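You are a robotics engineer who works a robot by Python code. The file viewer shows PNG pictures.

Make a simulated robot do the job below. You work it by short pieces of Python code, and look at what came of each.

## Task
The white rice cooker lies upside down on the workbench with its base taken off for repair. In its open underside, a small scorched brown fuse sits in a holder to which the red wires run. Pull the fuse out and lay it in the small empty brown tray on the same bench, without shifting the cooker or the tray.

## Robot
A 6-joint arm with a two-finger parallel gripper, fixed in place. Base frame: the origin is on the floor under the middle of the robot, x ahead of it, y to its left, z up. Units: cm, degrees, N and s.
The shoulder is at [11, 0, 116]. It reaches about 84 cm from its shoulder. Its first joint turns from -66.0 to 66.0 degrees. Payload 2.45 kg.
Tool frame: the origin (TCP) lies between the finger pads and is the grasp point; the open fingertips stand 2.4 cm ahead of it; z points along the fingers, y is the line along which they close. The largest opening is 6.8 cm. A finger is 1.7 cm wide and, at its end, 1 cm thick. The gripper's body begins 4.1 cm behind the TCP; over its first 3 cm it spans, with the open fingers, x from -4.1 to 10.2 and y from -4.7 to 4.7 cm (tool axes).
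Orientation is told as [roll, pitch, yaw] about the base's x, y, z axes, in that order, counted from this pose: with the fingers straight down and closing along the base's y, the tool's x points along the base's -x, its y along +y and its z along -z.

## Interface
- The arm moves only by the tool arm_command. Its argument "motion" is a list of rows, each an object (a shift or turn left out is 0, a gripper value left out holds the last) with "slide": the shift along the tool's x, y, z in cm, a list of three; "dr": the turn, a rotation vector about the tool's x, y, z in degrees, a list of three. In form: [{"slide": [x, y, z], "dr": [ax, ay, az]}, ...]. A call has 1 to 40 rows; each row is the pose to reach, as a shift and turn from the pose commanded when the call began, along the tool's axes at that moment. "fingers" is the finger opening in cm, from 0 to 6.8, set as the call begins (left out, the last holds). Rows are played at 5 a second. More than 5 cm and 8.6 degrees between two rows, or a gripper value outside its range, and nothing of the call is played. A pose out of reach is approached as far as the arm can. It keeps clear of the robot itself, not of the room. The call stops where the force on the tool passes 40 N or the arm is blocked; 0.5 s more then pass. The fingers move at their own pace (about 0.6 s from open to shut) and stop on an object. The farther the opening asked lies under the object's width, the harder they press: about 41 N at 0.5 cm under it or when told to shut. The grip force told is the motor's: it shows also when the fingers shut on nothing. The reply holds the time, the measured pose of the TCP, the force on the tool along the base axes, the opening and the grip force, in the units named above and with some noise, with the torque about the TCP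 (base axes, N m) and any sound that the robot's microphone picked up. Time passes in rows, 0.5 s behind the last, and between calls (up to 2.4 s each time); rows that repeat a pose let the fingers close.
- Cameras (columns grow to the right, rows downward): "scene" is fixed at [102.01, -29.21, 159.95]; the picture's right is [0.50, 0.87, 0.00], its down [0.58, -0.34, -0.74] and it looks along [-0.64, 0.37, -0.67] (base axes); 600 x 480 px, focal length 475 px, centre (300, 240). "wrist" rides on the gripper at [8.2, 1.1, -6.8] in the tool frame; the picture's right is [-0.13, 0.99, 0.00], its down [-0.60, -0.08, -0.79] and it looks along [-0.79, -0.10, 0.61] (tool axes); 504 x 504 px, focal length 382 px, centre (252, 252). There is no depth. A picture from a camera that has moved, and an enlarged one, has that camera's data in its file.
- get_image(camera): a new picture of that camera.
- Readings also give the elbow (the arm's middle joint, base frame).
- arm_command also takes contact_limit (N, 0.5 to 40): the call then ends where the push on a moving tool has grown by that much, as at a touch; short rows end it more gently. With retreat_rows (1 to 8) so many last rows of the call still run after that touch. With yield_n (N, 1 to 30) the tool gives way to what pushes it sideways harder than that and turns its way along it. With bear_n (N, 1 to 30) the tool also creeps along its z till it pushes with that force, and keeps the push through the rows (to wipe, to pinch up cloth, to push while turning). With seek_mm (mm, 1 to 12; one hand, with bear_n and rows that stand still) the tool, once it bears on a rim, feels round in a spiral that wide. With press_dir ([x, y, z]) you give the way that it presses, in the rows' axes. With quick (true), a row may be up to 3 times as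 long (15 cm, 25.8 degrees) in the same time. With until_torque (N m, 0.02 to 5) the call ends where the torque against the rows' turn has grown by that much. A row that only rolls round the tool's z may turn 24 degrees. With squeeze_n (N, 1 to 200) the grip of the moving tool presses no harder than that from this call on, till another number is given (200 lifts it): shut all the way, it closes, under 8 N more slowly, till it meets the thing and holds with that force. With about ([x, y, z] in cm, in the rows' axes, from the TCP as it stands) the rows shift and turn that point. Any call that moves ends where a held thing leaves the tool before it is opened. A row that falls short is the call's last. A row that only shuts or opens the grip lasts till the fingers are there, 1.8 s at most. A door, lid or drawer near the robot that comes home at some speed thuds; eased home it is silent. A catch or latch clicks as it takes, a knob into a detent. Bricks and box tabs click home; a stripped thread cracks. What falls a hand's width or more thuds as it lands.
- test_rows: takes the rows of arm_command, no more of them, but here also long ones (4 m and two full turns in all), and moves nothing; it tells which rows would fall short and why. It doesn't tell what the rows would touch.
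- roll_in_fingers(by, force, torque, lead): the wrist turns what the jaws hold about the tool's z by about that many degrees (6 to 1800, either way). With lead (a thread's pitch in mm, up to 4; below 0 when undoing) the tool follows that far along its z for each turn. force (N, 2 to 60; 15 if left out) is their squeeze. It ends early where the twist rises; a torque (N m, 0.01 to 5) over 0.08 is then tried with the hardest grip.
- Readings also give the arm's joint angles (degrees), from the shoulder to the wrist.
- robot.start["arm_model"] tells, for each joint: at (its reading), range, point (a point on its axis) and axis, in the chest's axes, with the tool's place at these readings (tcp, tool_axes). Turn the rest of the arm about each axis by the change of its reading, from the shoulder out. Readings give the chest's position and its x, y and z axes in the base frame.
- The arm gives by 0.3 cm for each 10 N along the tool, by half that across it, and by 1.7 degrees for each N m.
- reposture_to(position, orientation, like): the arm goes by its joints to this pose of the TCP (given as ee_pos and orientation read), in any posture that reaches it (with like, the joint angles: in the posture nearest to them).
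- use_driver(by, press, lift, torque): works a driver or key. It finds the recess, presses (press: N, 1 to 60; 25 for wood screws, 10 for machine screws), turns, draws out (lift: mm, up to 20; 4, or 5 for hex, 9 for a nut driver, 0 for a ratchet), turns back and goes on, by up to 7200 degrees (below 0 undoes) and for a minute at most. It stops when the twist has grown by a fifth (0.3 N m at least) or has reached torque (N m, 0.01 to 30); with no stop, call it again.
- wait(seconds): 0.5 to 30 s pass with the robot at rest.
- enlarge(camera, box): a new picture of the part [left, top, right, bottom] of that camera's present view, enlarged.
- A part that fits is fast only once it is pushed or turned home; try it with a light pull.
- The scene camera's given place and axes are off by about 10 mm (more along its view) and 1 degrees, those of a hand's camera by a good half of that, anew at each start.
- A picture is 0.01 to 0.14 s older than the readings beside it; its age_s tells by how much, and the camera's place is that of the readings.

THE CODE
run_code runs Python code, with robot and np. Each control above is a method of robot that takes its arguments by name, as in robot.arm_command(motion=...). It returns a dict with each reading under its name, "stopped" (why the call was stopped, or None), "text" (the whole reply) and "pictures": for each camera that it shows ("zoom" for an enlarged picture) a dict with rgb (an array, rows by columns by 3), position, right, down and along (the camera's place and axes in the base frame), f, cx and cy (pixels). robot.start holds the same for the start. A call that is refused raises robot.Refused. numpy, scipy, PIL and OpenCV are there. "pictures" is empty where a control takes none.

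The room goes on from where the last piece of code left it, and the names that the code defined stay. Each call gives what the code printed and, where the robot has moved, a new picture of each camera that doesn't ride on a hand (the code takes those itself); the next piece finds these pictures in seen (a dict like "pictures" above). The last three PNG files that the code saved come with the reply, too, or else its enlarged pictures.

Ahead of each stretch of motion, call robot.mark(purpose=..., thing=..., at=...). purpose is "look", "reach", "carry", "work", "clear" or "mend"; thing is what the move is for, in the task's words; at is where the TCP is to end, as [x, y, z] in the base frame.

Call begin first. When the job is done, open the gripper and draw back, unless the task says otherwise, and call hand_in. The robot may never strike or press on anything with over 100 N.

Request:
begin()

```text
The code runs in /workdir/runs/start0.
time_s: 0.0
ee_pos: [42.09, -15.7, 131.33]
orientation: [0.0, 0.1, 0.0]
contact_force: [-0.3, 0.5, -0.3]
ft_torque: [0.01, -0.01, -0.01]
width: 6.8
finger_force: 0.1
joint angles: [26.6, -4.4, 0.0, 97.3, 0.0, 87.1, -26.6]
elbow: [11.37, -0.18, 147.73]
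chest position: [11.05, -0.09, 116.03]
chest axes: [[1.0, 0.0, 0.0], [0.0, 1.0, 0.0], [0.0, 0.0, 1.0]]
at 0 s; pictures: scene
```

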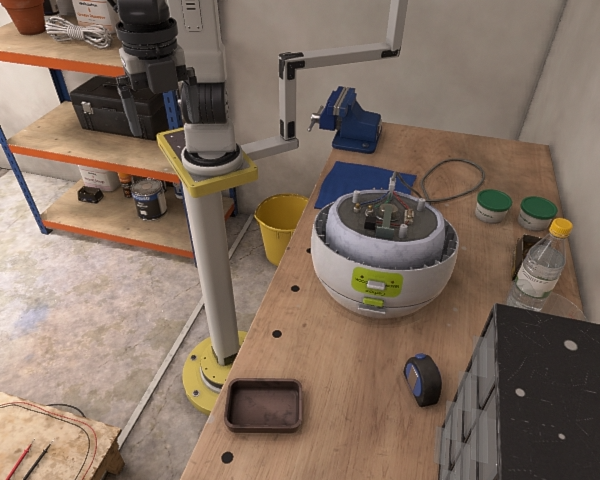

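```python
print(robot.start.keys())
print(robot.start['arm_model'])
print(robot.start['text'])
from PIL import Image
def save(p,name): Image.fromarray(p['rgb']).save(name)
def info(p): return {k:(np.round(v,4).tolist() if k!='rgb' else v.shape) for k,v in p.items() if not isinstance(v,str)}
S0=robot.get_image(camera='scene')['pictures']['scene']; print(info(S0))
r=robot.enlarge(camera='scene',box=[325,165,445,265]); Z0=r['pictures']['zoom']; print(info(Z0)); save(Z0,'z0.png')
r=robot.enlarge(camera='scene',box=[205,350,325,450]); Z1=r['pictures']['zoom']; print(info(Z1)); save(Z1,'z1.png')
r=robot.get_image(camera='wrist'); W0=r['pictures']['wrist']; print(info(W0)); save(W0,'w0.png')
```

```text
dict_keys(['stopped', 'text', 'time_s', 'ee_pos', 'orientation', 'contact_force', 'ft_torque', 'width', 'finger_force', 'joint angles', 'elbow', 'chest position', 'chest axes', 'pictures', 'arm_model'])
{'at': [26.64, -4.42, 0.0, 97.33, -0.01, 87.09, -26.63], 'range': [[-64.0, 64.0], [-18.0, 155.0], [0.0, 0.0], [2.0, 147.0], [-164.0, 164.0], [-115.0, 115.0], [-172.0, 172.0]], 'point': [[0.0, 0.0, -11.8], [0.0, 0.0, 0.0], [-0.65, 0.33, 9.48], [0.37, -0.19, 31.81], [10.31, -5.17, 34.11], [31.14, -15.62, 32.93], [31.14, -15.62, 26.33]], 'axis': [[0.0, 0.0, -1.0], [0.4484, 0.8938, 0.0], [0.0, 0.0, 0.0], [0.4484, 0.8938, 0.0], [0.8927, -0.4478, -0.0508], [0.4484, 0.8938, -0.0001], [0.0, -0.0001, -1.0]], 'slides': [False, False, False, False, False, False, False], 'tcp': [31.14, -15.62, 15.23], 'tool_axes': [[-1.0, 0.0001, 0.0], [0.0001, 1.0, -0.0001], [0.0, -0.0001, -1.0]]}
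time_s: 0.0
ee_pos: [42.09, -15.7, 131.33]
orientation: [0.0, 0.1, 0.0]
contact_force: [-0.3, 0.5, -0.3]
ft_torque: [0.01, -0.01, -0.01]
width: 6.8
finger_force: 0.1
joint angles: [26.6, -4.4, 0.0, 97.3, 0.0, 87.1, -26.6]
elbow: [11.37, -0.18, 147.73]
chest position: [11.05, -0.09, 116.03]
chest axes: [[1.0, 0.0, 0.0], [0.0, 1.0, 0.0], [0.0, 0.0, 1.0]]
{'position': [102.01, -29.21, 159.95], 'right': [0.5002, 0.8659, 0.0], 'down': [0.5801, -0.3351, -0.7424], 'along': [-0.6428, 0.3714, -0.6699], 'f': 475.2, 'cx': 300.0, 'cy': 240.0, 'age_s': 0.08, 'rgb': (480, 600, 3)}
{'position': [102.01, -29.21, 159.95], 'right': [0.5002, 0.8659, 0.0], 'down': [0.5801, -0.3351, -0.7424], 'along': [-0.6428, 0.3714, -0.6699], 'f': 2280.8, 'cx': -108.0, 'cy': 360.0, 'age_s': 0.08, 'rgb': (480, 600, 3)}
{'position': [102.01, -29.21, 159.95], 'right': [0.5002, 0.8659, 0.0], 'down': [0.5801, -0.3351, -0.7424], 'along': [-0.6428, 0.3714, -0.6699], 'f': 2280.8, 'cx': 468.0, 'cy': -528.0, 'age_s': 0.08, 'rgb': (480, 600, 3)}
{'position': [33.92, -14.46, 138.07], 'right': [0.1307, 0.9914, -0.0011], 'down': [0.6034, -0.0787, 0.7936], 'along': [0.7866, -0.1043, -0.6085], 'f': 382.4, 'cx': 252.0, 'cy': 252.0, 'age_s': 0.016, 'rgb': (504, 504, 3)}
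at 0 s; pictures: z0.png, z1.png, w0.png
```

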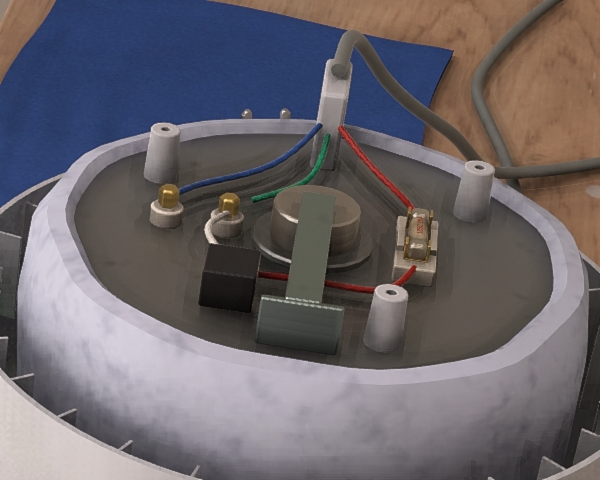

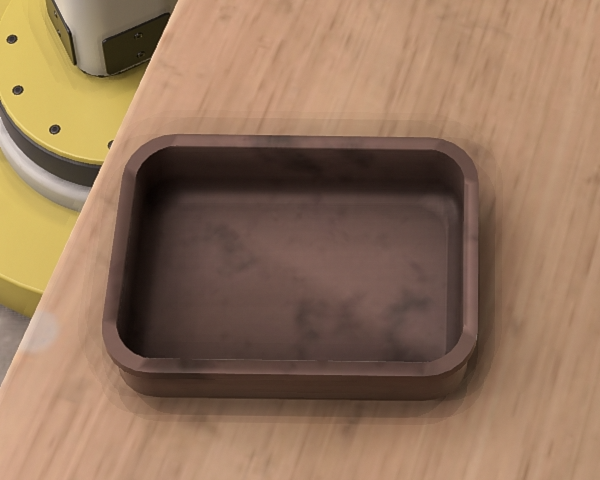

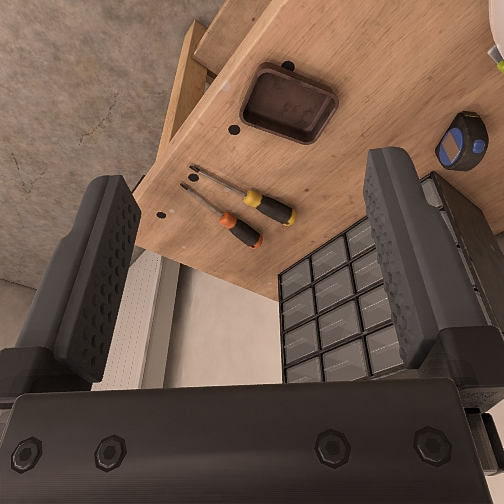

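```python
r=robot.enlarge(camera='scene',box=[390,195,430,227]); Z2=r['pictures']['zoom']; print(info(Z2)); save(Z2,'z2.png')
r=robot.enlarge(camera='wrist',box=[210,40,360,190]); Z3=r['pictures']['zoom']; print(info(Z3)); save(Z3,'z3.png')
r=robot.enlarge(camera='scene',box=[200,230,500,470]); Z4=r['pictures']['zoom']; print(info(Z4)); save(Z4,'z4.png')
```

```text
{'position': [102.01, -29.21, 159.95], 'right': [0.5002, 0.8659, 0.0], 'down': [0.5801, -0.3351, -0.7424], 'along': [-0.6428, 0.3714, -0.6699], 'f': 7127.6, 'cx': -1350.0, 'cy': 675.0, 'age_s': 0.08, 'rgb': (480, 600, 3)}
{'position': [33.92, -14.46, 138.07], 'right': [0.1307, 0.9914, -0.0011], 'down': [0.6034, -0.0787, 0.7936], 'along': [0.7866, -0.1043, -0.6085], 'f': 1284.8, 'cx': 141.1, 'cy': 712.3, 'age_s': 0.016, 'rgb': (504, 504, 3)}
{'position': [102.01, -29.21, 159.95], 'right': [0.5002, 0.8659, 0.0], 'down': [0.5801, -0.3351, -0.7424], 'along': [-0.6428, 0.3714, -0.6699], 'f': 950.3, 'cx': 200.0, 'cy': 20.0, 'age_s': 0.08, 'rgb': (480, 600, 3)}
at 0 s; pictures: z2.png, z3.png, z4.png
```

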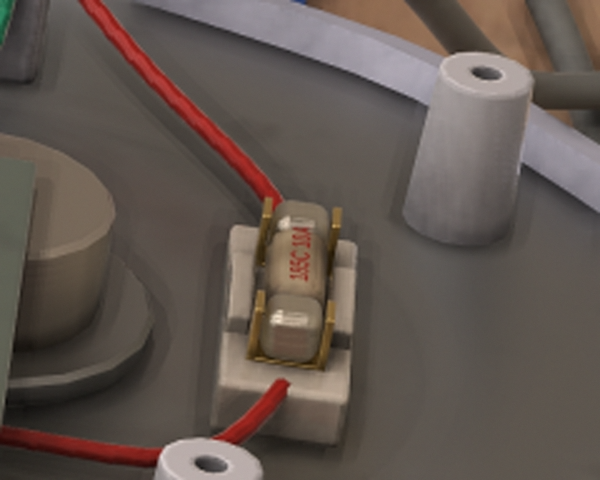

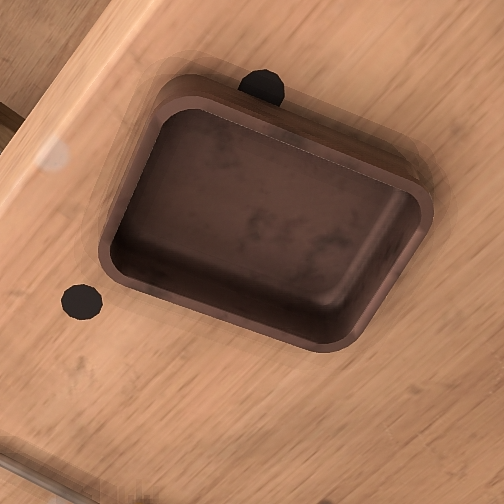

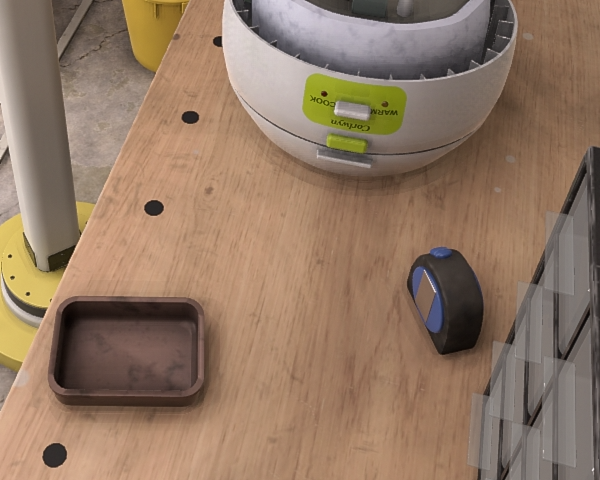

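```python
def ray(p,u,v):
    d=np.array(p['along'])+np.array(p['right'])*(u-p['cx'])/p['f']+np.array(p['down'])*(v-p['cy'])/p['f']
    return np.array(p['position'],float),d/np.linalg.norm(d)
def tri(*rs):
    A=np.zeros((3,3));b=np.zeros(3)
    for o,d in rs:
        M=np.eye(3)-np.outer(d,d);A+=M;b+=M@o
    x=np.linalg.solve(A,b)
    return x,[float(np.linalg.norm(np.cross(x-o,d))) for o,d in rs]
def onz(p,u,v,z):
    o,d=ray(p,u,v);return o+d*(z-o[2])/d[2]
def proj(p,x):
    d=np.array(x)-np.array(p['position']);z=d@np.array(p['along'])
    return np.array([p['cx']+p['f']*(d@np.array(p['right']))/z,p['cy']+p['f']*(d@np.array(p['down']))/z])
np.set_printoptions(precision=2,suppress=True)
print('hole',tri(ray(Z4,54.5,455),ray(Z3,82,302)))
print('spot',tri(ray(Z1,38,332),ray(Z3,53,154)))
for nm,a,b in [('c1',(132,147),(167,101)),('c2',(468,148),(428,196)),('c3',(468,362),(345,346)),('c4',(112,360),(104,270))]:
    print(nm,tri(ray(Z1,*a),ray(Z3,*b)))
for z in [95,100,105,110,115]:
    print(z,onz(Z2,295,275,z))
```

```text
hole (array([ 69.06, -22.46,  86.4 ]), [0.5342485623380268, 0.5342485623380182])
spot (array([ 61.87, -22.42,  86.21]), [0.45410834691397844, 0.4541083469139821])
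c1 (array([ 58.73, -17.24,  89.16]), [0.46399019742923236, 0.4639901974292234])
c2 (array([64.31, -6.98, 88.7 ]), [0.4326031109598438, 0.43260311095985426])
c3 (array([ 71.19, -10.68,  88.85]), [0.6808096799332892, 0.6808096799332919])
c4 (array([ 65.63, -20.87,  89.28]), [0.5594262395338133, 0.5594262395338095])
95 [44.12 31.79 95.  ]
100 [ 48.58  27.1  100.  ]
105 [ 53.04  22.4  105.  ]
110 [ 57.49  17.7  110.  ]
115 [ 61.95  13.01 115.  ]
at 0 s; pictures: none, as the robot has not moved
```

```python
for z in [100,105,110]:
    a=onz(Z2,302,215,z);b=onz(Z2,290,322,z);print(z,a,b,np.degrees(np.arctan2(*(b-a)[[1,0]])))
    a=onz(Z2,218,388,z);b=onz(Z2,347,400,z);print('  holder edge',np.linalg.norm(b-a),np.degrees(np.arctan2(*(b-a)[[1,0]])))
    a=onz(Z2,357,245,z);b=onz(Z2,347,400,z);print('  holder side',np.linalg.norm(b-a),np.degrees(np.arctan2(*(b-a)[[1,0]])))
    print('  centre',onz(Z0,315,215,z),'posts',onz(Z0,165,130,z),onz(Z0,478,168,z),onz(Z0,390,292,z))
print('cooker front bottom',onz(S0,380,318,86.3),onz(S0,380,318,88))
r=robot.enlarge(camera='scene',box=[290,150,490,330]); Z5=r['pictures']['zoom']; save(Z5,'z5.png')
r=robot.enlarge(camera='wrist',box=[440,0,504,100]); Z6=r['pictures']['zoom']; print(info(Z6)); save(Z6,'z6.png')
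```

```text
100 [ 47.62  28.02 100.  ] [ 49.32  26.39 100.  ] -43.61146713740373
  holder edge 1.6700270287658785 51.51884800769888
  holder side 3.328565755895385 -42.321931334545766
  centre [ 45.51  24.06 100.  ] posts [ 37.39  22.06 100.  ] [ 46.43  32.19 100.  ] [ 51.03  23.58 100.  ]
105 [ 52.16  23.24 105.  ] [ 53.72  21.76 105.  ] -43.61146713740388
  holder edge 1.5307420388771573 51.51884800769888
  holder side 3.0509539330517246 -42.32193133454566
  centre [ 50.22  19.62 105.  ] posts [ 42.78  17.78 105.  ] [ 51.07  27.07 105.  ] [ 55.28  19.18 105.  ]
110 [ 56.69  18.47 110.  ] [ 58.11  17.12 110.  ] -43.611467137403764
  holder edge 1.3914570489884215 51.51884800769916
  holder side 2.773342110208069 -42.32193133454565
  centre [ 54.93  15.17 110.  ] posts [ 48.17  13.5  110.  ] [ 55.7   21.95 110.  ] [ 59.53  14.78 110.  ]
cooker front bottom [58.91 13.78 86.3 ] [59.9  12.79 88.  ]
{'position': [33.92, -14.46, 138.07], 'right': [0.1307, 0.9914, -0.0011], 'down': [0.6034, -0.0787, 0.7936], 'along': [0.7866, -0.1043, -0.6085], 'f': 1927.2, 'cx': -766.1, 'cy': 1270.1, 'age_s': 0.016, 'rgb': (504, 504, 3)}
at 0 s; pictures: z5.png, z6.png
```

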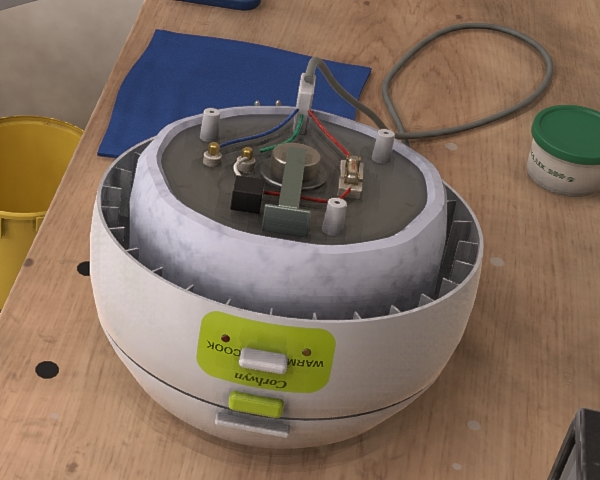

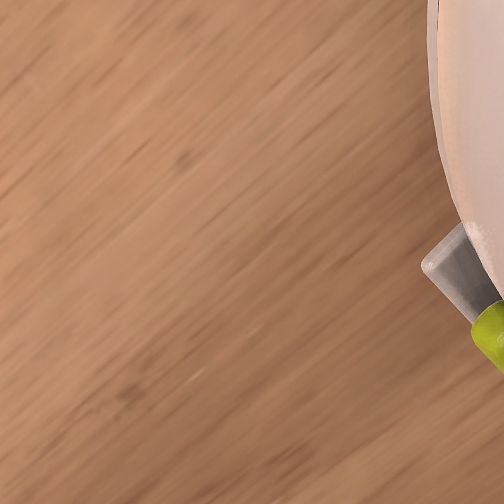

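```python
from scipy.spatial.transform import Rotation as Rot
print('latch L',tri(ray(Z5,215,419),ray(Z6,422,265)))
print('green L',tri(ray(Z5,230,402),ray(Z6,473,332)))
R0=np.diag([-1.,1,-1])
def Rof(rpy): return Rot.from_euler('xyz',rpy,degrees=True).as_matrix()@R0
cmd_p=np.array([42.19,-15.71,131.26]); cmd_R=Rof([0,0,0])
def rows_for(ps,Rs):
    out=[]
    for p,R in zip(ps,Rs):
        out.append({'slide':(cmd_R.T@(np.array(p)-cmd_p)).tolist(),'dr':Rot.from_matrix(cmd_R.T@R).as_rotvec(degrees=True).tolist()})
    return out
def ease(n):
    t=np.arange(1,n+1)/n; return 0.5-0.5*np.cos(np.pi*t)
def line(p1,R1,n):
    rv=Rot.from_matrix(cmd_R.T@R1).as_rotvec()
    s=ease(n)
    return [cmd_p+(np.array(p1)-cmd_p)*k for k in s],[cmd_R@Rot.from_rotvec(rv*k).as_matrix() for k in s]
def go(ps,Rs,**kw):
    global cmd_p,cmd_R
    r=robot.arm_command(motion=rows_for(ps,Rs),**kw)
    if r['stopped'] is None:
        cmd_p=np.array(ps[-1],float);cmd_R=Rs[-1]
    print(r['text']);return r
ps,Rs=line([54,21.5,120],Rof([0,0,-41]),16)
print(robot.test_rows(motion=rows_for(ps,Rs))['text'])
```

```text
latch L (array([58.31,  9.07, 92.53]), [0.7567260984188544, 0.7567260984188614])
green L (array([58.91,  9.65, 94.58]), [0.7368832743163551, 0.7368832743163408])
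every row is in reach
at 0 s; pictures: scene
```

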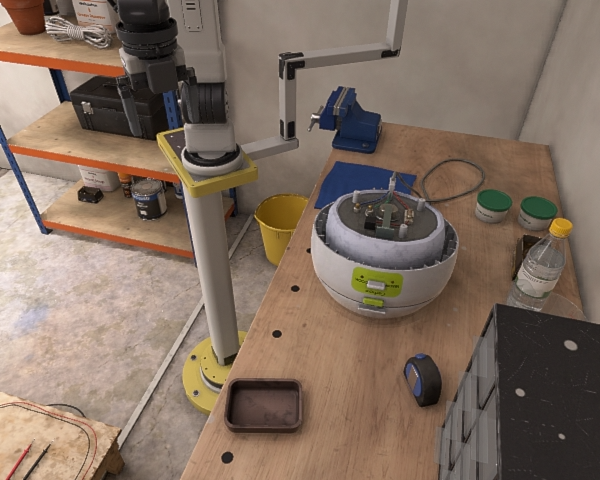

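```python
tgt=[52.5,22.6,116.5]
robot.mark(purpose='reach',thing='scorched brown fuse',at=tgt)
ps,Rs=line(tgt,Rof([0,0,-41]),16)
# stay high early on, sink toward the end
s=ease(16)
z0=cmd_p[2]
for p,k in zip(ps,s): p[2]=z0+(tgt[2]-z0)*k**2
r=go(ps,Rs,fingers=3.0)
r=robot.get_image(camera='wrist'); W1=r['pictures']['wrist']; print(info(W1)); save(W1,'w1.png')
```

```text
time_s: 3.6
ee_pos: [52.61, 22.82, 116.46]
orientation: [-0.1, 0.1, -40.7]
contact_force: [0.6, -0.2, -1.1]
ft_torque: [0.01, -0.02, -0.02]
width: 2.99
finger_force: 0.0
joint angles: [-28.7, 21.9, 0.0, 90.0, 0.1, 68.2, 69.4]
elbow: [23.88, 6.96, 143.97]
joints allow a turn about the tool's z of: [100.0, -240.0]
chest position: [11.05, -0.09, 116.03]
chest axes: [[1.0, 0.0, 0.0], [0.0, 1.0, 0.0], [0.0, 0.0, 1.0]]
{'position': [47.03, 29.08, 123.27], 'right': [0.7448, 0.6672, -0.0008], 'down': [0.4083, -0.4549, 0.7915], 'along': [0.5277, -0.5899, -0.6112], 'f': 382.4, 'cx': 252.0, 'cy': 252.0, 'age_s': 0.015, 'rgb': (504, 504, 3)}
at 4 s; pictures: scene, w1.png
```

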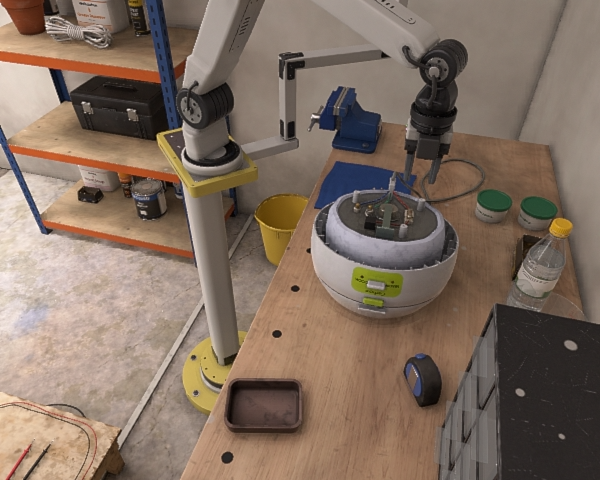

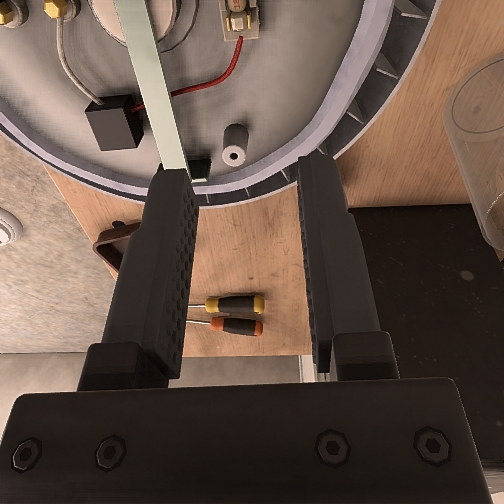

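```python
r=robot.enlarge(camera='wrist',box=[195,0,279,84]); Z7=r['pictures']['zoom']; print(info(Z7)); save(Z7,'z7.png')
r=robot.enlarge(camera='wrist',box=[60,0,280,220]); Z8=r['pictures']['zoom']; print(info(Z8)); save(Z8,'z8.png')
r=robot.enlarge(camera='scene',box=[340,130,490,250]); Z9=r['pictures']['zoom']; print(info(Z9)); save(Z9,'z9.png')
```

```text
{'position': [47.03, 29.08, 123.27], 'right': [0.7448, 0.6672, -0.0008], 'down': [0.4083, -0.4549, 0.7915], 'along': [0.5277, -0.5899, -0.6112], 'f': 2294.3, 'cx': 342.0, 'cy': 1512.0, 'age_s': 0.015, 'rgb': (504, 504, 3)}
{'position': [47.03, 29.08, 123.27], 'right': [0.7448, 0.6672, -0.0008], 'down': [0.4083, -0.4549, 0.7915], 'along': [0.5277, -0.5899, -0.6112], 'f': 876.0, 'cx': 439.9, 'cy': 577.3, 'age_s': 0.015, 'rgb': (504, 504, 3)}
{'position': [102.01, -29.21, 159.95], 'right': [0.5002, 0.8659, 0.0], 'down': [0.5801, -0.3351, -0.7424], 'along': [-0.6428, 0.3714, -0.6699], 'f': 1900.7, 'cx': -160.0, 'cy': 440.0, 'age_s': 0.079, 'rgb': (480, 600, 3)}
at 4 s; pictures: z7.png, z8.png, z9.png
```

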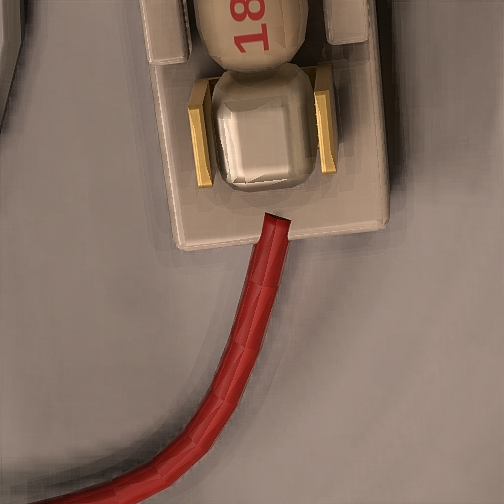

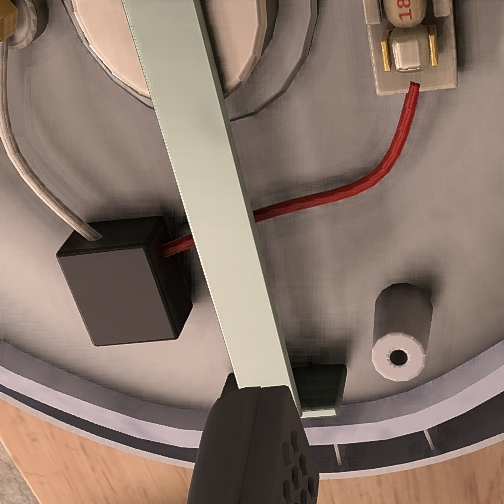

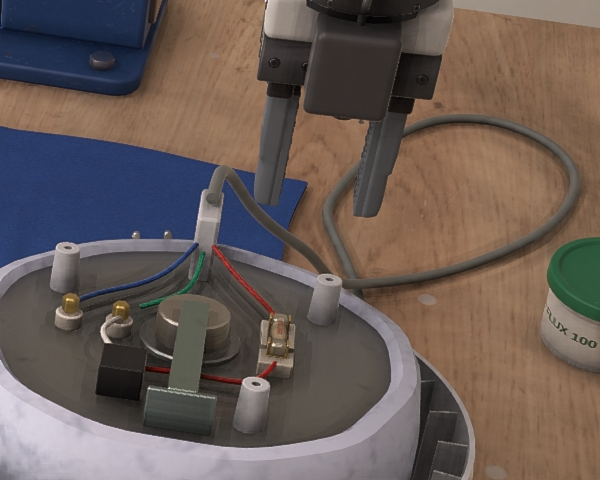

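```python
print('post hole',tri(ray(Z8,398,358),ray(Z2,210,463)))
print('holder FL',tri(ray(Z7,178,250),ray(Z2,218,388)))
print('holder FR',tri(ray(Z7,388,227),ray(Z2,348,399)))
print('wire end',tri(ray(Z7,279,216),ray(Z2,284,382)))
print('clip L top front',tri(ray(Z7,205,186),ray(Z2,257,314)))
print('box FL',tri(ray(Z8,93,345),ray(Z0,201,275)))
print('box FR',tri(ray(Z8,178,338),ray(Z0,253,280)))
P1=np.array([52.61,22.82,116.46]);R1=Rof([-0.1,0.1,-40.7])
for sy in (-1,1):
  for y in (1.5,2.5):
    for x in (-0.6,0.6):
        X=P1+R1@np.array([x,sy*y,2.4]);print(sy*y,x,proj(Z9,X),proj(W1,X))
r=robot.enlarge(camera='scene',box=[395,150,445,190]); Z10=r['pictures']['zoom']; print(info(Z10)); save(Z10,'z10.png')
r=robot.enlarge(camera='wrist',box=[130,130,370,370]); Z11=r['pictures']['zoom']; print(info(Z11)); save(Z11,'z11.png')
```

```text
post hole (array([ 55.7 ,  18.33, 105.77]), [0.3331537854666074, 0.3331537854666044])
holder FL (array([ 52.17,  21.81, 102.94]), [0.3815241085288419, 0.3815241085288395])
holder FR (array([ 53.28,  23.08, 102.98]), [0.28270921864868637, 0.28270921864869264])
wire end (array([ 52.58,  22.58, 102.99]), [0.33478385674950867, 0.33478385674949096])
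clip L top front (array([ 51.86,  22.58, 103.59]), [0.37132025607347746, 0.37132025607348684])
box FL (array([ 50.3 ,  13.41, 105.11]), [0.6934168208713128, 0.6934168208713191])
box FR (array([ 51.69,  14.91, 105.11]), [0.5634486142730758, 0.5634486142730865])
-1.5 -0.6 [276.89 164.67] [209.64 202.06]
-1.5 0.6 [277.39 149.34] [201.32 174.89]
-2.5 -0.6 [253.31 162.21] [180.79 204.81]
-2.5 0.6 [254.05 146.93] [170.28 178.08]
1.5 -0.6 [348.11 172.09] [299.02 193.55]
1.5 0.6 [347.85 156.61] [297.72 164.97]
2.5 -0.6 [372.01 174.59] [329.78 190.62]
2.5 0.6 [371.5  159.05] [330.99 161.55]
{'position': [102.01, -29.21, 159.95], 'right': [0.5002, 0.8659, 0.0], 'down': [0.5801, -0.3351, -0.7424], 'along': [-0.6428, 0.3714, -0.6699], 'f': 5702.1, 'cx': -1140.0, 'cy': 1080.0, 'age_s': 0.079, 'rgb': (480, 600, 3)}
{'position': [47.03, 29.08, 123.27], 'right': [0.7448, 0.6672, -0.0008], 'down': [0.4083, -0.4549, 0.7915], 'along': [0.5277, -0.5899, -0.6112], 'f': 803.0, 'cx': 256.2, 'cy': 256.2, 'age_s': 0.015, 'rgb': (504, 504, 3)}
at 4 s; pictures: z10.png, z11.png
```

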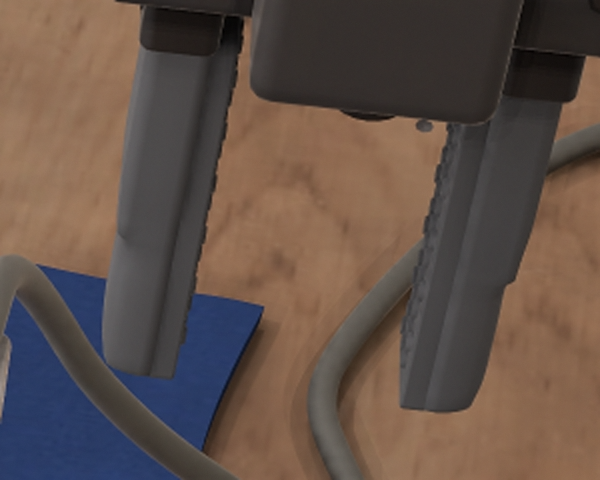

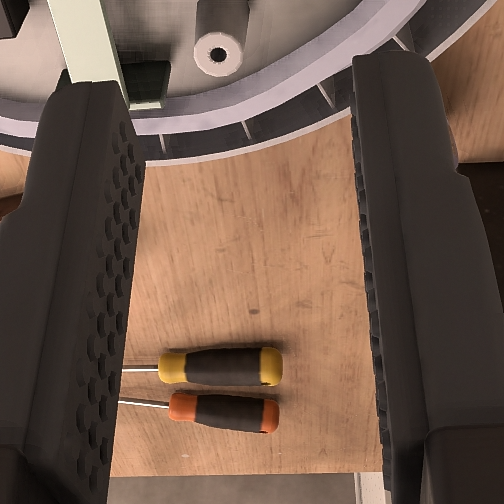

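```python
import cv2
def crop(p,box,k,name,gamma=1.0,grid=10):
    l,t,rr,b=box
    im=p['rgb'][t:b,l:rr].astype(np.float32)/255
    im=(np.clip(im,0,1)**gamma*255).astype(np.uint8)
    im=cv2.resize(im,None,fx=k,fy=k,interpolation=cv2.INTER_CUBIC)
    for x in range((l//grid+1)*grid,rr,grid):
        cv2.line(im,(int((x-l)*k),0),(int((x-l)*k),6),(255,255,0),1)
        if x%(2*grid)==0: cv2.putText(im,str(x),(int((x-l)*k)-12,18),cv2.FONT_HERSHEY_SIMPLEX,0.35,(255,255,0),1)
    for y in range((t//grid+1)*grid,b,grid):
        cv2.line(im,(0,int((y-t)*k)),(6,int((y-t)*k)),(255,255,0),1)
        if y%(2*grid)==0: cv2.putText(im,str(y),(8,int((y-t)*k)+4),cv2.FONT_HERSHEY_SIMPLEX,0.35,(255,255,0),1)
    Image.fromarray(im).save(name)
# average several scene enlargements to cut the grain
acc=[]
for i in range(6):
    r=robot.enlarge(camera='scene',box=[390,195,430,227]); acc.append(r['pictures']['zoom']['rgb'].astype(float))
Z2b=dict(r['pictures']['zoom']); Z2b['rgb']=np.mean(acc,0).astype(np.uint8)
crop(Z2b,(200,180,380,420),4,'a.png')
r=robot.enlarge(camera='wrist',box=[145,150,229,234]); FL=r['pictures']['zoom']; crop(FL,(0,0,504,504),1.5,'b.png',0.6,20)
r=robot.enlarge(camera='wrist',box=[270,140,354,224]); FR=r['pictures']['zoom']; crop(FR,(0,0,504,504),1.5,'c.png',0.6,20)
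```

```text
at 4 s; pictures: a.png, b.png, c.png
```

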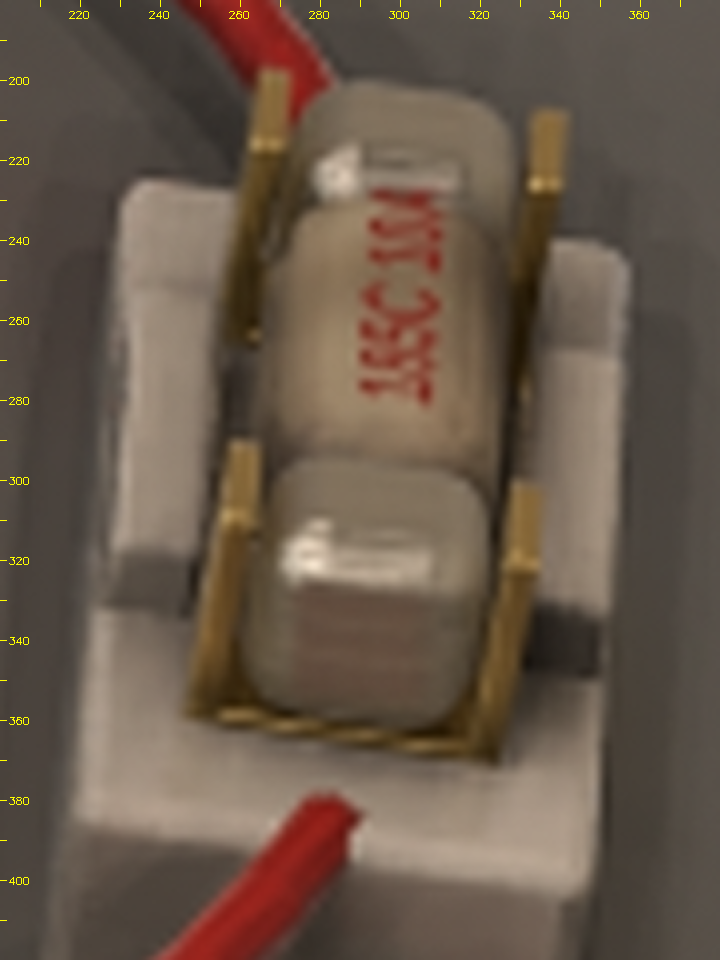

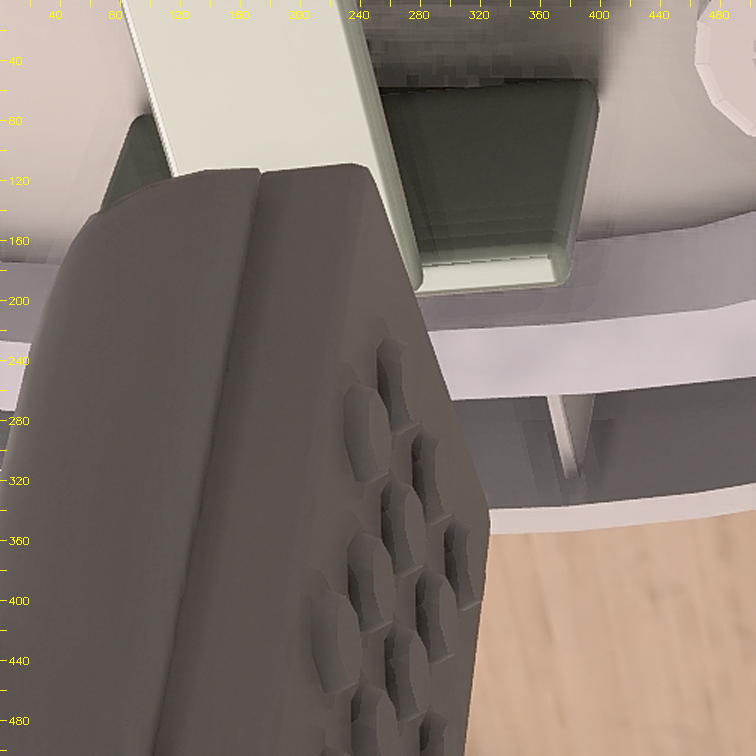

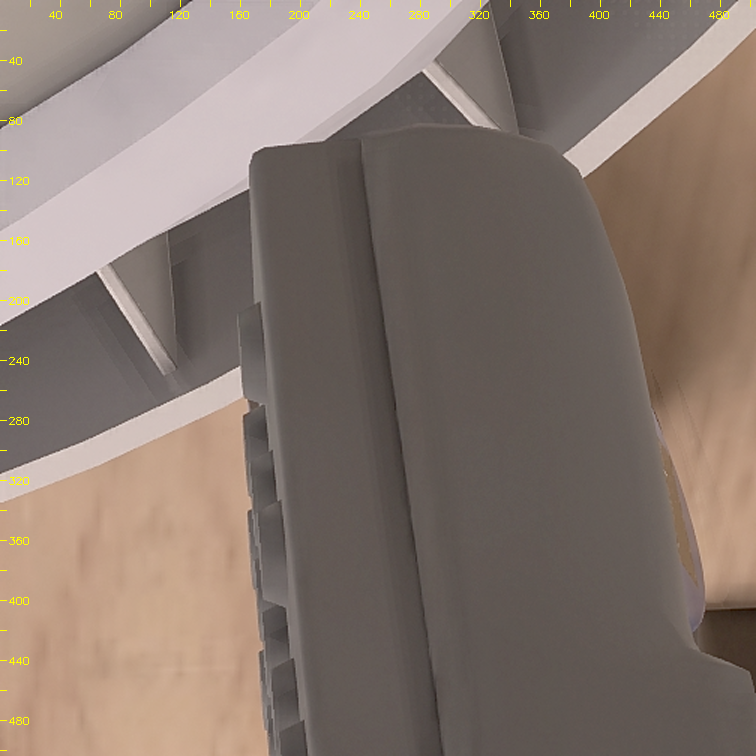

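```python
crop(W0,(80,130,420,300),3,'a.png',0.6,10)
crop(Z7,(130,0,410,280),3,'b.png',1,10)
crop(Z10,(80,320,500,440),2.5,'c.png',0.7,10)
```

```text
at 4 s; pictures: a.png, b.png, c.png
```

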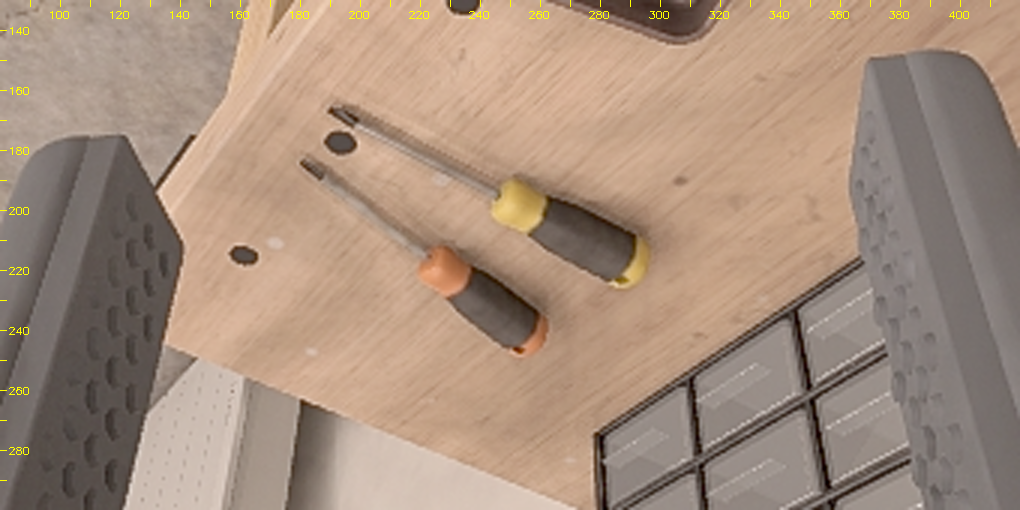

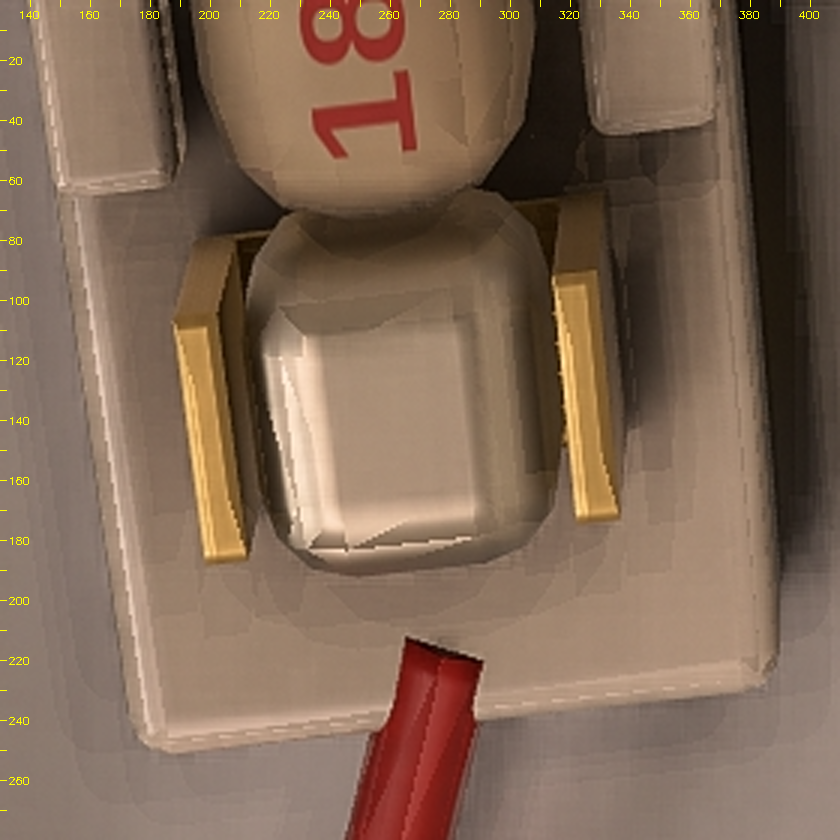

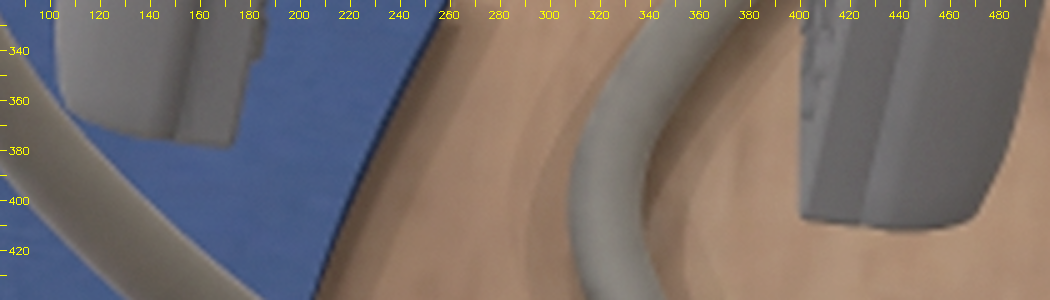

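```python
acc=[]
for i in range(4):
    r=robot.enlarge(camera='scene',box=[305,170,465,298]); acc.append(r['pictures']['zoom']['rgb'].astype(float))
ZR=dict(r['pictures']['zoom']); ZR['rgb']=np.mean(acc,0).astype(np.uint8); print(info(ZR))
crop(ZR,(0,20,600,400),2,'a.png',1,20)
crop(W1,(0,0,504,240),2.4,'b.png',1,10)
```

```text
{'position': [102.01, -29.21, 159.95], 'right': [0.5002, 0.8659, 0.0], 'down': [0.5801, -0.3351, -0.7424], 'along': [-0.6428, 0.3714, -0.6699], 'f': 1781.9, 'cx': -18.8, 'cy': 262.5, 'age_s': 0.079, 'rgb': (480, 600, 3)}
at 4 s; pictures: a.png, b.png
```

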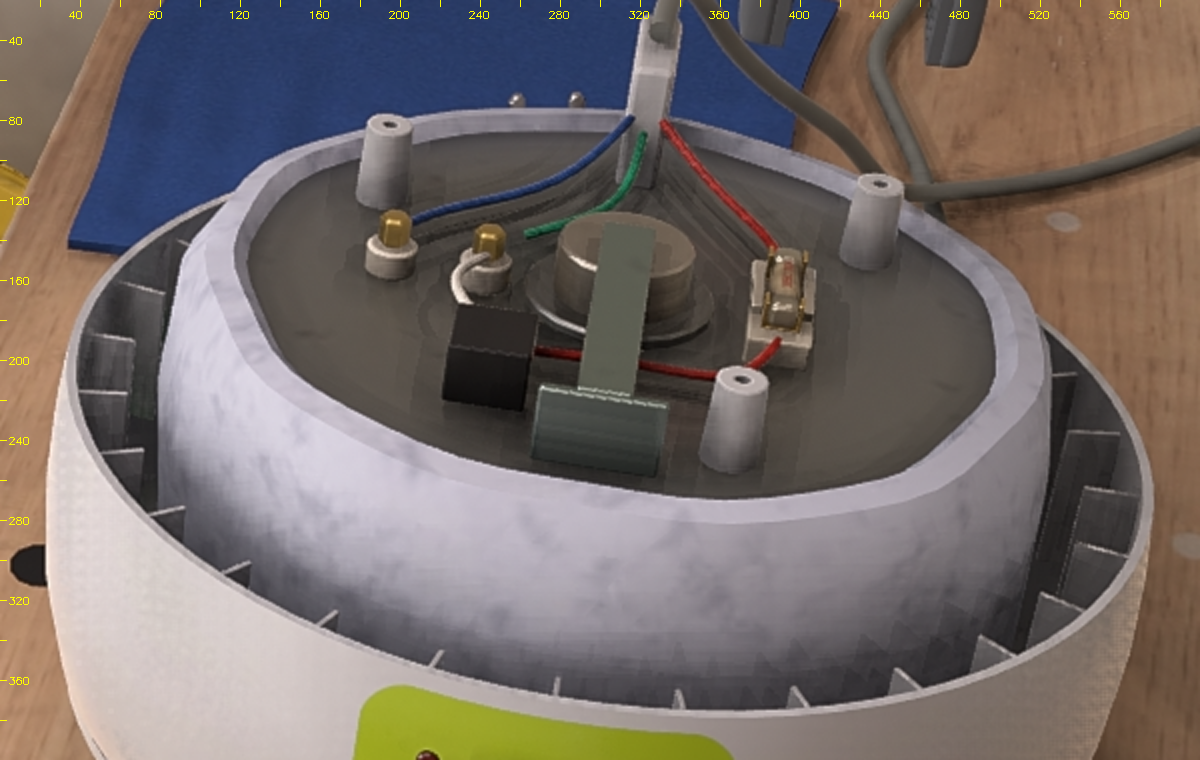

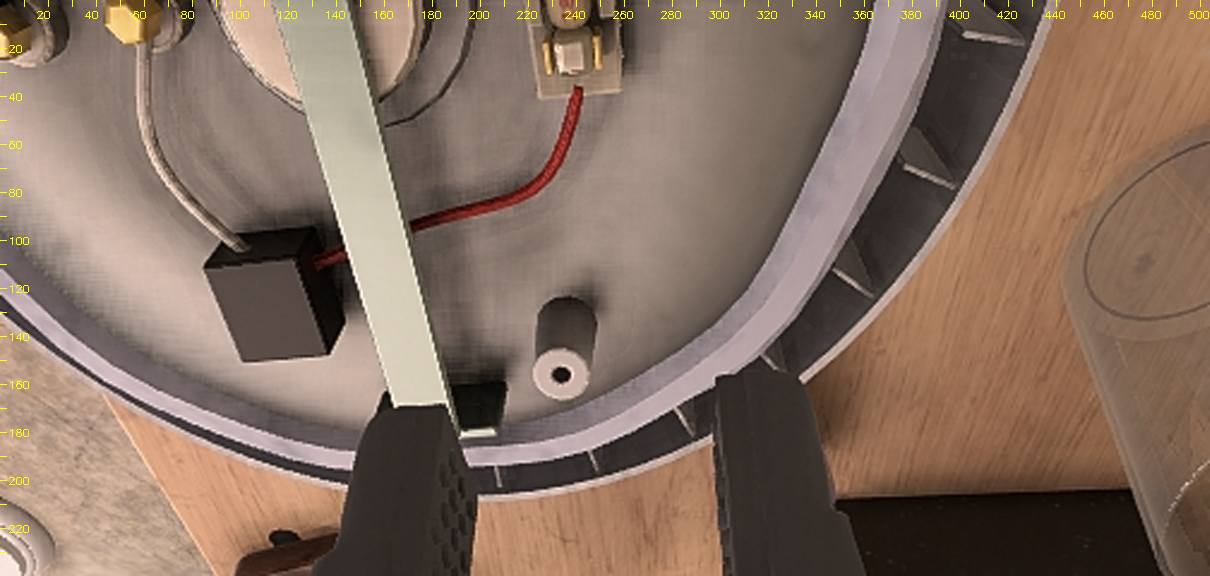

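```python
from scipy.optimize import least_squares
from scipy.ndimage import map_coordinates, gaussian_filter
P0=np.array([42.09,-15.7,131.33]);Rt0=Rof([0,0.1,0])
def camR(p): return np.array([p['right'],p['down'],p['along']],float).T
def corr(p,d):
    q=dict(p);R=camR(p);R2=R@Rot.from_rotvec(d[3:6],degrees=True).as_matrix()
    q['position']=np.array(p['position'])+R@d[:3];q['right'],q['down'],q['along']=R2.T;return q
# nominal wrist camera in the tool frame
Rc=0.5*(Rt0.T@camR(W0)+R1.T@camR(W1));u_,s_,v_=np.linalg.svd(Rc);Rc=u_@v_
pc=0.5*(Rt0.T@(np.array(W0['position'])-P0)+R1.T@(np.array(W1['position'])-P1));print(pc,Rc.T)
def toolpose(p):
    R=camR(p)@Rc.T;return np.array(p['position'])-R@pc,R
rimS=np.array([(232,199),(152,234),(100,287),(77,350),(79,410),(108,473),(165,535),(243,589),(332,633),(432,668),(560,698),(680,709),(800,706),(900,691),(998,664),(1075,626),(1126,562),(1143,495),(1131,432),(1093,372),(1043,326)])/2+[0,20]
rimW=np.array([(0,315),(100,386),(200,437),(345,483),(480,493),(600,479),(712,435),(805,375),(895,286),(974,181),(1022,78),(1044,0)])/2.4
names=dict(hx=51.3,hy=23.4,hz=102.9,ro=0,pi=-8,ya=-41,HL=1.65,HW=0.85,c0=0.67,c1=1.2,cw=0.5,ch=0.78,cb=0.5,wl=0.67,wh=0.25,wi=0.5,
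  ru=0,rv=-4.3,rw=-4,RR=12.3,fw=0.78,fg=0.09,fz=2.4,bu0=3.0,bu1=5.8,bv0=-8.5,bv1=-6.4,bh=1.2,bl=-0.7,pu=6.5,pv=-1,pw=1.9)
keys=list(names)
free=[('hole',[69,-22.4,86.4],[('S',Z4,54.5,455),('W',Z3,82,302)]),('spot',[61.9,-22.4,86.2],[('S',Z1,38,332),('W',Z3,53,154)]),
 ('knot',[80,-11,86],[('W',W0,306.7,190),('W',Z11,254,311.5)])]
def unpack(x):
    m=dict(zip(keys,x[12:12+len(keys)]));return x[:6],x[6:12],m,x[12+len(keys):].reshape(-1,3)
def Hpose(m): return np.array([m['hx'],m['hy'],m['hz']]),Rot.from_euler('xyz',[m['ro'],m['pi'],m['ya']],degrees=True).as_matrix()
extra=[]
def resid(x,verbose=False):
    ds,dw,m,fp=unpack(x);res=[]
    def ob(c,p,X,u,v,sig,nm=''):
        e=(proj(corr(p,ds if c=='S' else dw),X)-[u,v]);res.extend(e/sig)
        if verbose: print(nm,c,e)
    o,R=Hpose(m);H=lambda *a:o+R@np.array(a)
    c0,c1,cw,ch,cb=m['c0'],m['c1'],m['cw'],m['ch'],m['cb']
    for X,uv in [((c0,-cw,ch),(261,290)),((c1,-cw,ch),(259,311)),((c0,cw,ch),(332,300.5)),((c1,cw,ch),(330,322)),
                 ((-c1,-cw,ch),(269,197.5)),((-c0,-cw,ch),(266.5,218)),((-c1,cw,ch),(337.5,207.5)),((-c0,cw,ch),(336,228)),
                 ((c1,-cb,0),(246.5,359)),((c1,cb,0),(324.5,370.5)),
                 ((m['HL'],-m['HW'],0),(219,387)),((m['HL'],m['HW'],0),(347,403)),((-m['HL'],-m['HW'],0),(231,224)),((-m['HL'],m['HW'],0),(357,241)),
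                 ((m['wl'],-m['wi'],m['wh']),(249,319)),((m['wl'],m['HW'],m['wh']),(352,334)),((-m['wl'],m['HW'],m['wh']),(356,268)),((m['wl'],m['HW'],0),(351,349))]:
        ob('S',Z2,H(*X),*uv,2.5,'holder')
    for X,uv in [((c0,-cw,ch),(194,107.5)),((c1,-cw,ch),(205,186.5)),((c0,cw,ch),(322,90.5)),((c1,cw,ch),(329.5,173)),
                 ((c0,-cb,0),(195,80)),((c0,cb,0),(331,64)),((m['HL'],-m['HW'],0),(176,251)),((m['HL'],m['HW'],0),(390,227)),
                 ((m['wl'],-m['wi'],m['wh']),(190,61)),((m['wl'],m['wi'],m['wh']),(328,45)),((m['wl'],m['HW'],m['wh']),(369,41))]:
        ob('W',Z7,H(*X),*uv,2.5,'holder')
    b0,b1,v0,v1,bh,bl=[m[k] for k in('bu0','bu1','bv0','bv1','bh','bl')]
    for X,uv in [((b1,v0,bh),(93,346)),((b1,v1,bh),(178,339)),((b0,v0,bh),(56,254)),((b0,v1,bh),(155,245)),((b0,v1,bl),(166,216)),((b1,v1,bl),(193,302))]: ob('W',Z8,H(*X),*uv,2,'box')
    for X,uv in [((b1,v0,bh),(223.5,191)),((b1,v1,bh),(265,197)),((b0,v0,bh),(229,171.5)),((b0,v1,bh),(269.5,176)),((b1,v0,bl),(222,220)),((b1,v1,bl),(263,225.5))]: ob('S',ZR,H(*X),*uv,1.5,'box')
    X=H(m['pu'],m['pv'],m['pw']);ob('W',Z8,X,398.5,358,1,'post');ob('S',Z2,X,210,463,2,'post')
    c=H(m['ru'],m['rv'],m['rw']);n=R[:,2]
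    for cc,p,pts in [('S',ZR,rimS),('W',W1,rimW)]:
        q=corr(p,ds if cc=='S' else dw);e=[]
        for u,v in pts:
            oo,d=ray(q,u,v);X=oo+d*((c-oo)@n)/(d@n);e.append(np.linalg.norm(X-c)-m['RR'])
        res.extend(np.array(e)/0.1)
        if verbose: print('rim',np.array(e))
    fw,fg,fz=m['fw'],m['fg'],m['fz']
    def F(p,w,sx,sy):
        P,Rt=toolpose(p);return P+Rt@np.array([sx*fw,sy*(w/2+fg),fz])
    ob('W',FL,F(W1,2.99,1,-1),244,110,3,'f');ob('W',FL,F(W1,2.99,-1,-1),328,347,4,'f');ob('W',FR,F(W1,2.99,1,1),167,99,3,'f')
    ob('W',W0,F(W0,6.8,1,-1),122.3,175,0.8,'f');ob('W',W0,F(W0,6.8,-1,-1),141.7,212,1,'f');ob('W',W0,F(W0,6.8,1,1),369,149.3,0.8,'f');ob('W',W0,F(W0,6.8,-1,1),363,191,1.5,'f')
    ob('S',Z10,F(W1,2.99,-1,-1),173.5,379.5,4,'f');ob('S',Z10,F(W1,2.99,-1,1),401,407.5,4,'f')
    for (nm,_,obs),X in zip(free,fp):
        for cc,p,u,v in obs: ob(cc,p,X,u,v,max(1,p['f']/382*0.9),nm)
    res.append((fp[0][2]-fp[1][2])/0.05);res.append((fp[0][2]-fp[2][2])/0.05)
    for fn in extra: fn(ob,H,m,F,res)
    res.extend(ds/np.array([0.7,0.7,1.2,0.7,0.7,0.7]));res.extend(dw/np.array([0.4,0.4,0.6,0.4,0.4,0.4]))
    res.append((fz-2.4)/0.05);res.append((fw-0.8)/0.1);res.append(m['ru']/1.0)
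    return np.array(res)
x0=np.r_[np.zeros(12),[names[k] for k in keys],np.ravel([f[1] for f in free])]
sol=least_squares(resid,x0,loss='soft_l1');resid(sol.x,True)
ds,dw,m,fp=unpack(sol.x);sd=np.sqrt(np.diag(np.linalg.inv(sol.jac.T@sol.jac)))
print(sol.cost,ds,dw,fp);print({k:(round(v,2),round(s,2)) for (k,v),s in zip(m.items(),sd[12:])})
```

```text
[ 8.25  1.17 -6.76] [[-0.13  0.99 -0.  ]
 [-0.6  -0.08 -0.79]
 [-0.79 -0.1   0.61]]
holder S [-0.68  1.39]
holder S [-0.12 -0.74]
holder S [-0.56  1.2 ]
holder S [ 0.32 -1.35]
holder S [-1.53  0.63]
holder S [-0.41 -1.86]
holder S [-0.54  0.55]
holder S [-0.1  -1.87]
holder S [-0.97  2.06]
holder S [-0.53  2.05]
holder S [ 0.03 -7.33]
holder S [ 0.5  -4.43]
holder S [ 1.28 -0.22]
holder S [-1.07  0.51]
holder S [ 1.6  -0.32]
holder S [ 1.44 -0.35]
holder S [0.83 1.81]
holder S [-0.94  1.79]
holder W [ 0.43 -2.09]
holder W [0.05 0.2 ]
holder W [-0.32  0.24]
holder W [ 0.11 -0.26]
holder W [ 0.44 -0.07]
holder W [0.24 0.14]
holder W [0.45 0.3 ]
holder W [-1.85  1.1 ]
holder W [-0.8   0.56]
holder W [-0.05  0.32]
holder W [ 2.49 -0.77]
box W [ 0.23 -1.21]
box W [ 0.36 -1.56]
box W [-0.47  0.67]
box W [-7.95  0.86]
box W [ 0.17 -0.54]
box W [1.43 2.1 ]
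box S [1.19 0.24]
box S [1.08 0.43]
box S [ 0.39 -0.85]
box S [0.47 0.63]
box S [-1.14 -0.4 ]
box S [-1.17  0.33]
post W [-0.04  0.  ]
post S [0.08 0.02]
rim [-0.09  0.15  0.04 -0.07 -0.03  0.01  0.03  0.   -0.   -0.01  0.04 -0.01
 -0.06 -0.08  0.02  0.14 -0.   -0.03  0.    0.01 -0.07]
rim [ 0.07  0.05 -0.04 -0.08 -0.13  0.01  0.01  0.05  0.03  0.14  0.04 -0.12]
f W [1.01 0.22]
f W [-1.78 -2.81]
f W [1.03 0.12]
f W [-0.25  0.06]
f W [0.2  0.74]
f W [-0.44 -0.27]
f W [-0.17  0.92]
f S [ 0.83 -0.22]
f S [0.24 0.39]
hole S [0.21 0.39]
hole W [-0.07 -0.53]
spot S [ 0.44 -0.34]
spot W [-0.21  0.09]
knot W [ 0.12 -0.18]
knot W [0.   0.57]
23.707229314077296 [ 0.31  0.14  0.13  1.02 -0.18 -1.37] [ 0.13 -0.21  0.8  -0.22 -0.08  0.05] [[ 68.81 -21.76  87.41]
 [ 61.74 -21.76  87.41]
 [ 82.77 -11.08  87.4 ]]
{'hx': (np.float64(50.72), np.float64(0.05)), 'hy': (np.float64(24.12), np.float64(0.05)), 'hz': (np.float64(104.63), np.float64(0.09)), 'ro': (np.float64(0.4), np.float64(0.3)), 'pi': (np.float64(-8.72), np.float64(0.45)), 'ya': (np.float64(-42.16), np.float64(0.32)), 'HL': (np.float64(2.08), np.float64(0.03)), 'HW': (np.float64(0.78), np.float64(0.01)), 'c0': (np.float64(1.01), np.float64(0.03)), 'c1': (np.float64(1.51), np.float64(0.03)), 'cw': (np.float64(0.44), np.float64(0.01)), 'ch': (np.float64(0.73), np.float64(0.02)), 'cb': (np.float64(0.48), np.float64(0.01)), 'wl': (np.float64(0.85), np.float64(0.03)), 'wh': (np.float64(0.25), np.float64(0.03)), 'wi': (np.float64(0.48), np.float64(0.01)), 'ru': (np.float64(-0.07), np.float64(0.11)), 'rv': (np.float64(-4.05), np.float64(0.04)), 'rw': (np.float64(-3.58), np.float64(0.08)), 'RR': (np.float64(13.7), np.float64(0.09)), 'fw': (np.float64(0.8), np.float64(0.02)), 'fg': (np.float64(0.1), np.float64(0.02)), 'fz': (np.float64(2.39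), np.float64(0.05)), 'bu0': (np.float64(4.15), np.float64(0.05)), 'bu1': (np.float64(6.24), np.float64(0.06)), 'bv0': (np.float64(-7.82), np.float64(0.05)), 'bv1': (np.float64(-5.84), np.float64(0.05)), 'bh': (np.float64(0.96), np.float64(0.05)), 'bl': (np.float64(-0.63), np.float64(0.07)), 'pu': (np.float64(6.88), np.float64(0.05)), 'pv': (np.float64(-0.94), np.float64(0.03)), 'pw': (np.float64(1.51), np.float64(0.04))}
at 4 s; pictures: none, as the robot has not moved
```

```python
r=robot.get_image(camera='wrist');print(r['text'],r.keys())
for i in range(4):
    p=robot.get_image(camera='wrist')['pictures']['wrist'];P,R=toolpose(p);print(P,Rot.from_matrix(R@R0).as_euler('xyz',degrees=True))
o,RH=Hpose(m);H=lambda *a:o+RH@np.array(a)
# cord and grommet: intersect scene rays with the cooker's middle plane
q=corr(Z0,ds)
for nm,(u,v) in dict(base=(325,167),top=(338,62),cord=(352,30)).items():
    oo,d=ray(q,u,v);ol=RH.T@(oo-o);dl=RH.T@d
    print(nm,[ (ol+dl*(uu-ol[0])/dl[0]).round(1).tolist() for uu in (-8,-9.5,-11,-12.5)])
Rg=RH@R0
print(H(0,0,3.9),Rot.from_matrix(RH).as_euler('xyz',degrees=True))
ps,Rs=line(H(0,0,3.9),Rg,10);print(robot.test_rows(motion=rows_for(ps,Rs))['text'])
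```

```text
taken dict_keys(['stopped', 'text', 'taken', 'pictures'])
[ 52.51  22.83 116.48] [ -0.03   0.2  -40.67]
[ 52.51  22.83 116.48] [ -0.03   0.2  -40.67]
[ 52.51  22.83 116.48] [ -0.03   0.2  -40.67]
[ 52.51  22.83 116.48] [ -0.03   0.2  -40.67]
base [[-8.0, -3.9, -1.3], [-9.5, -3.9, -2.0], [-11.0, -3.9, -2.8], [-12.5, -3.9, -3.5]]
top [[-8.0, -4.1, 3.6], [-9.5, -4.1, 3.0], [-11.0, -4.1, 2.3], [-12.5, -4.1, 1.6]]
cord [[-8.0, -3.7, 5.1], [-9.5, -3.7, 4.5], [-11.0, -3.7, 3.9], [-12.5, -3.7, 3.2]]
[ 50.27  24.5  108.49] [  0.4   -8.72 -42.16]
every row is in reach
at 4 s; pictures: scene
```

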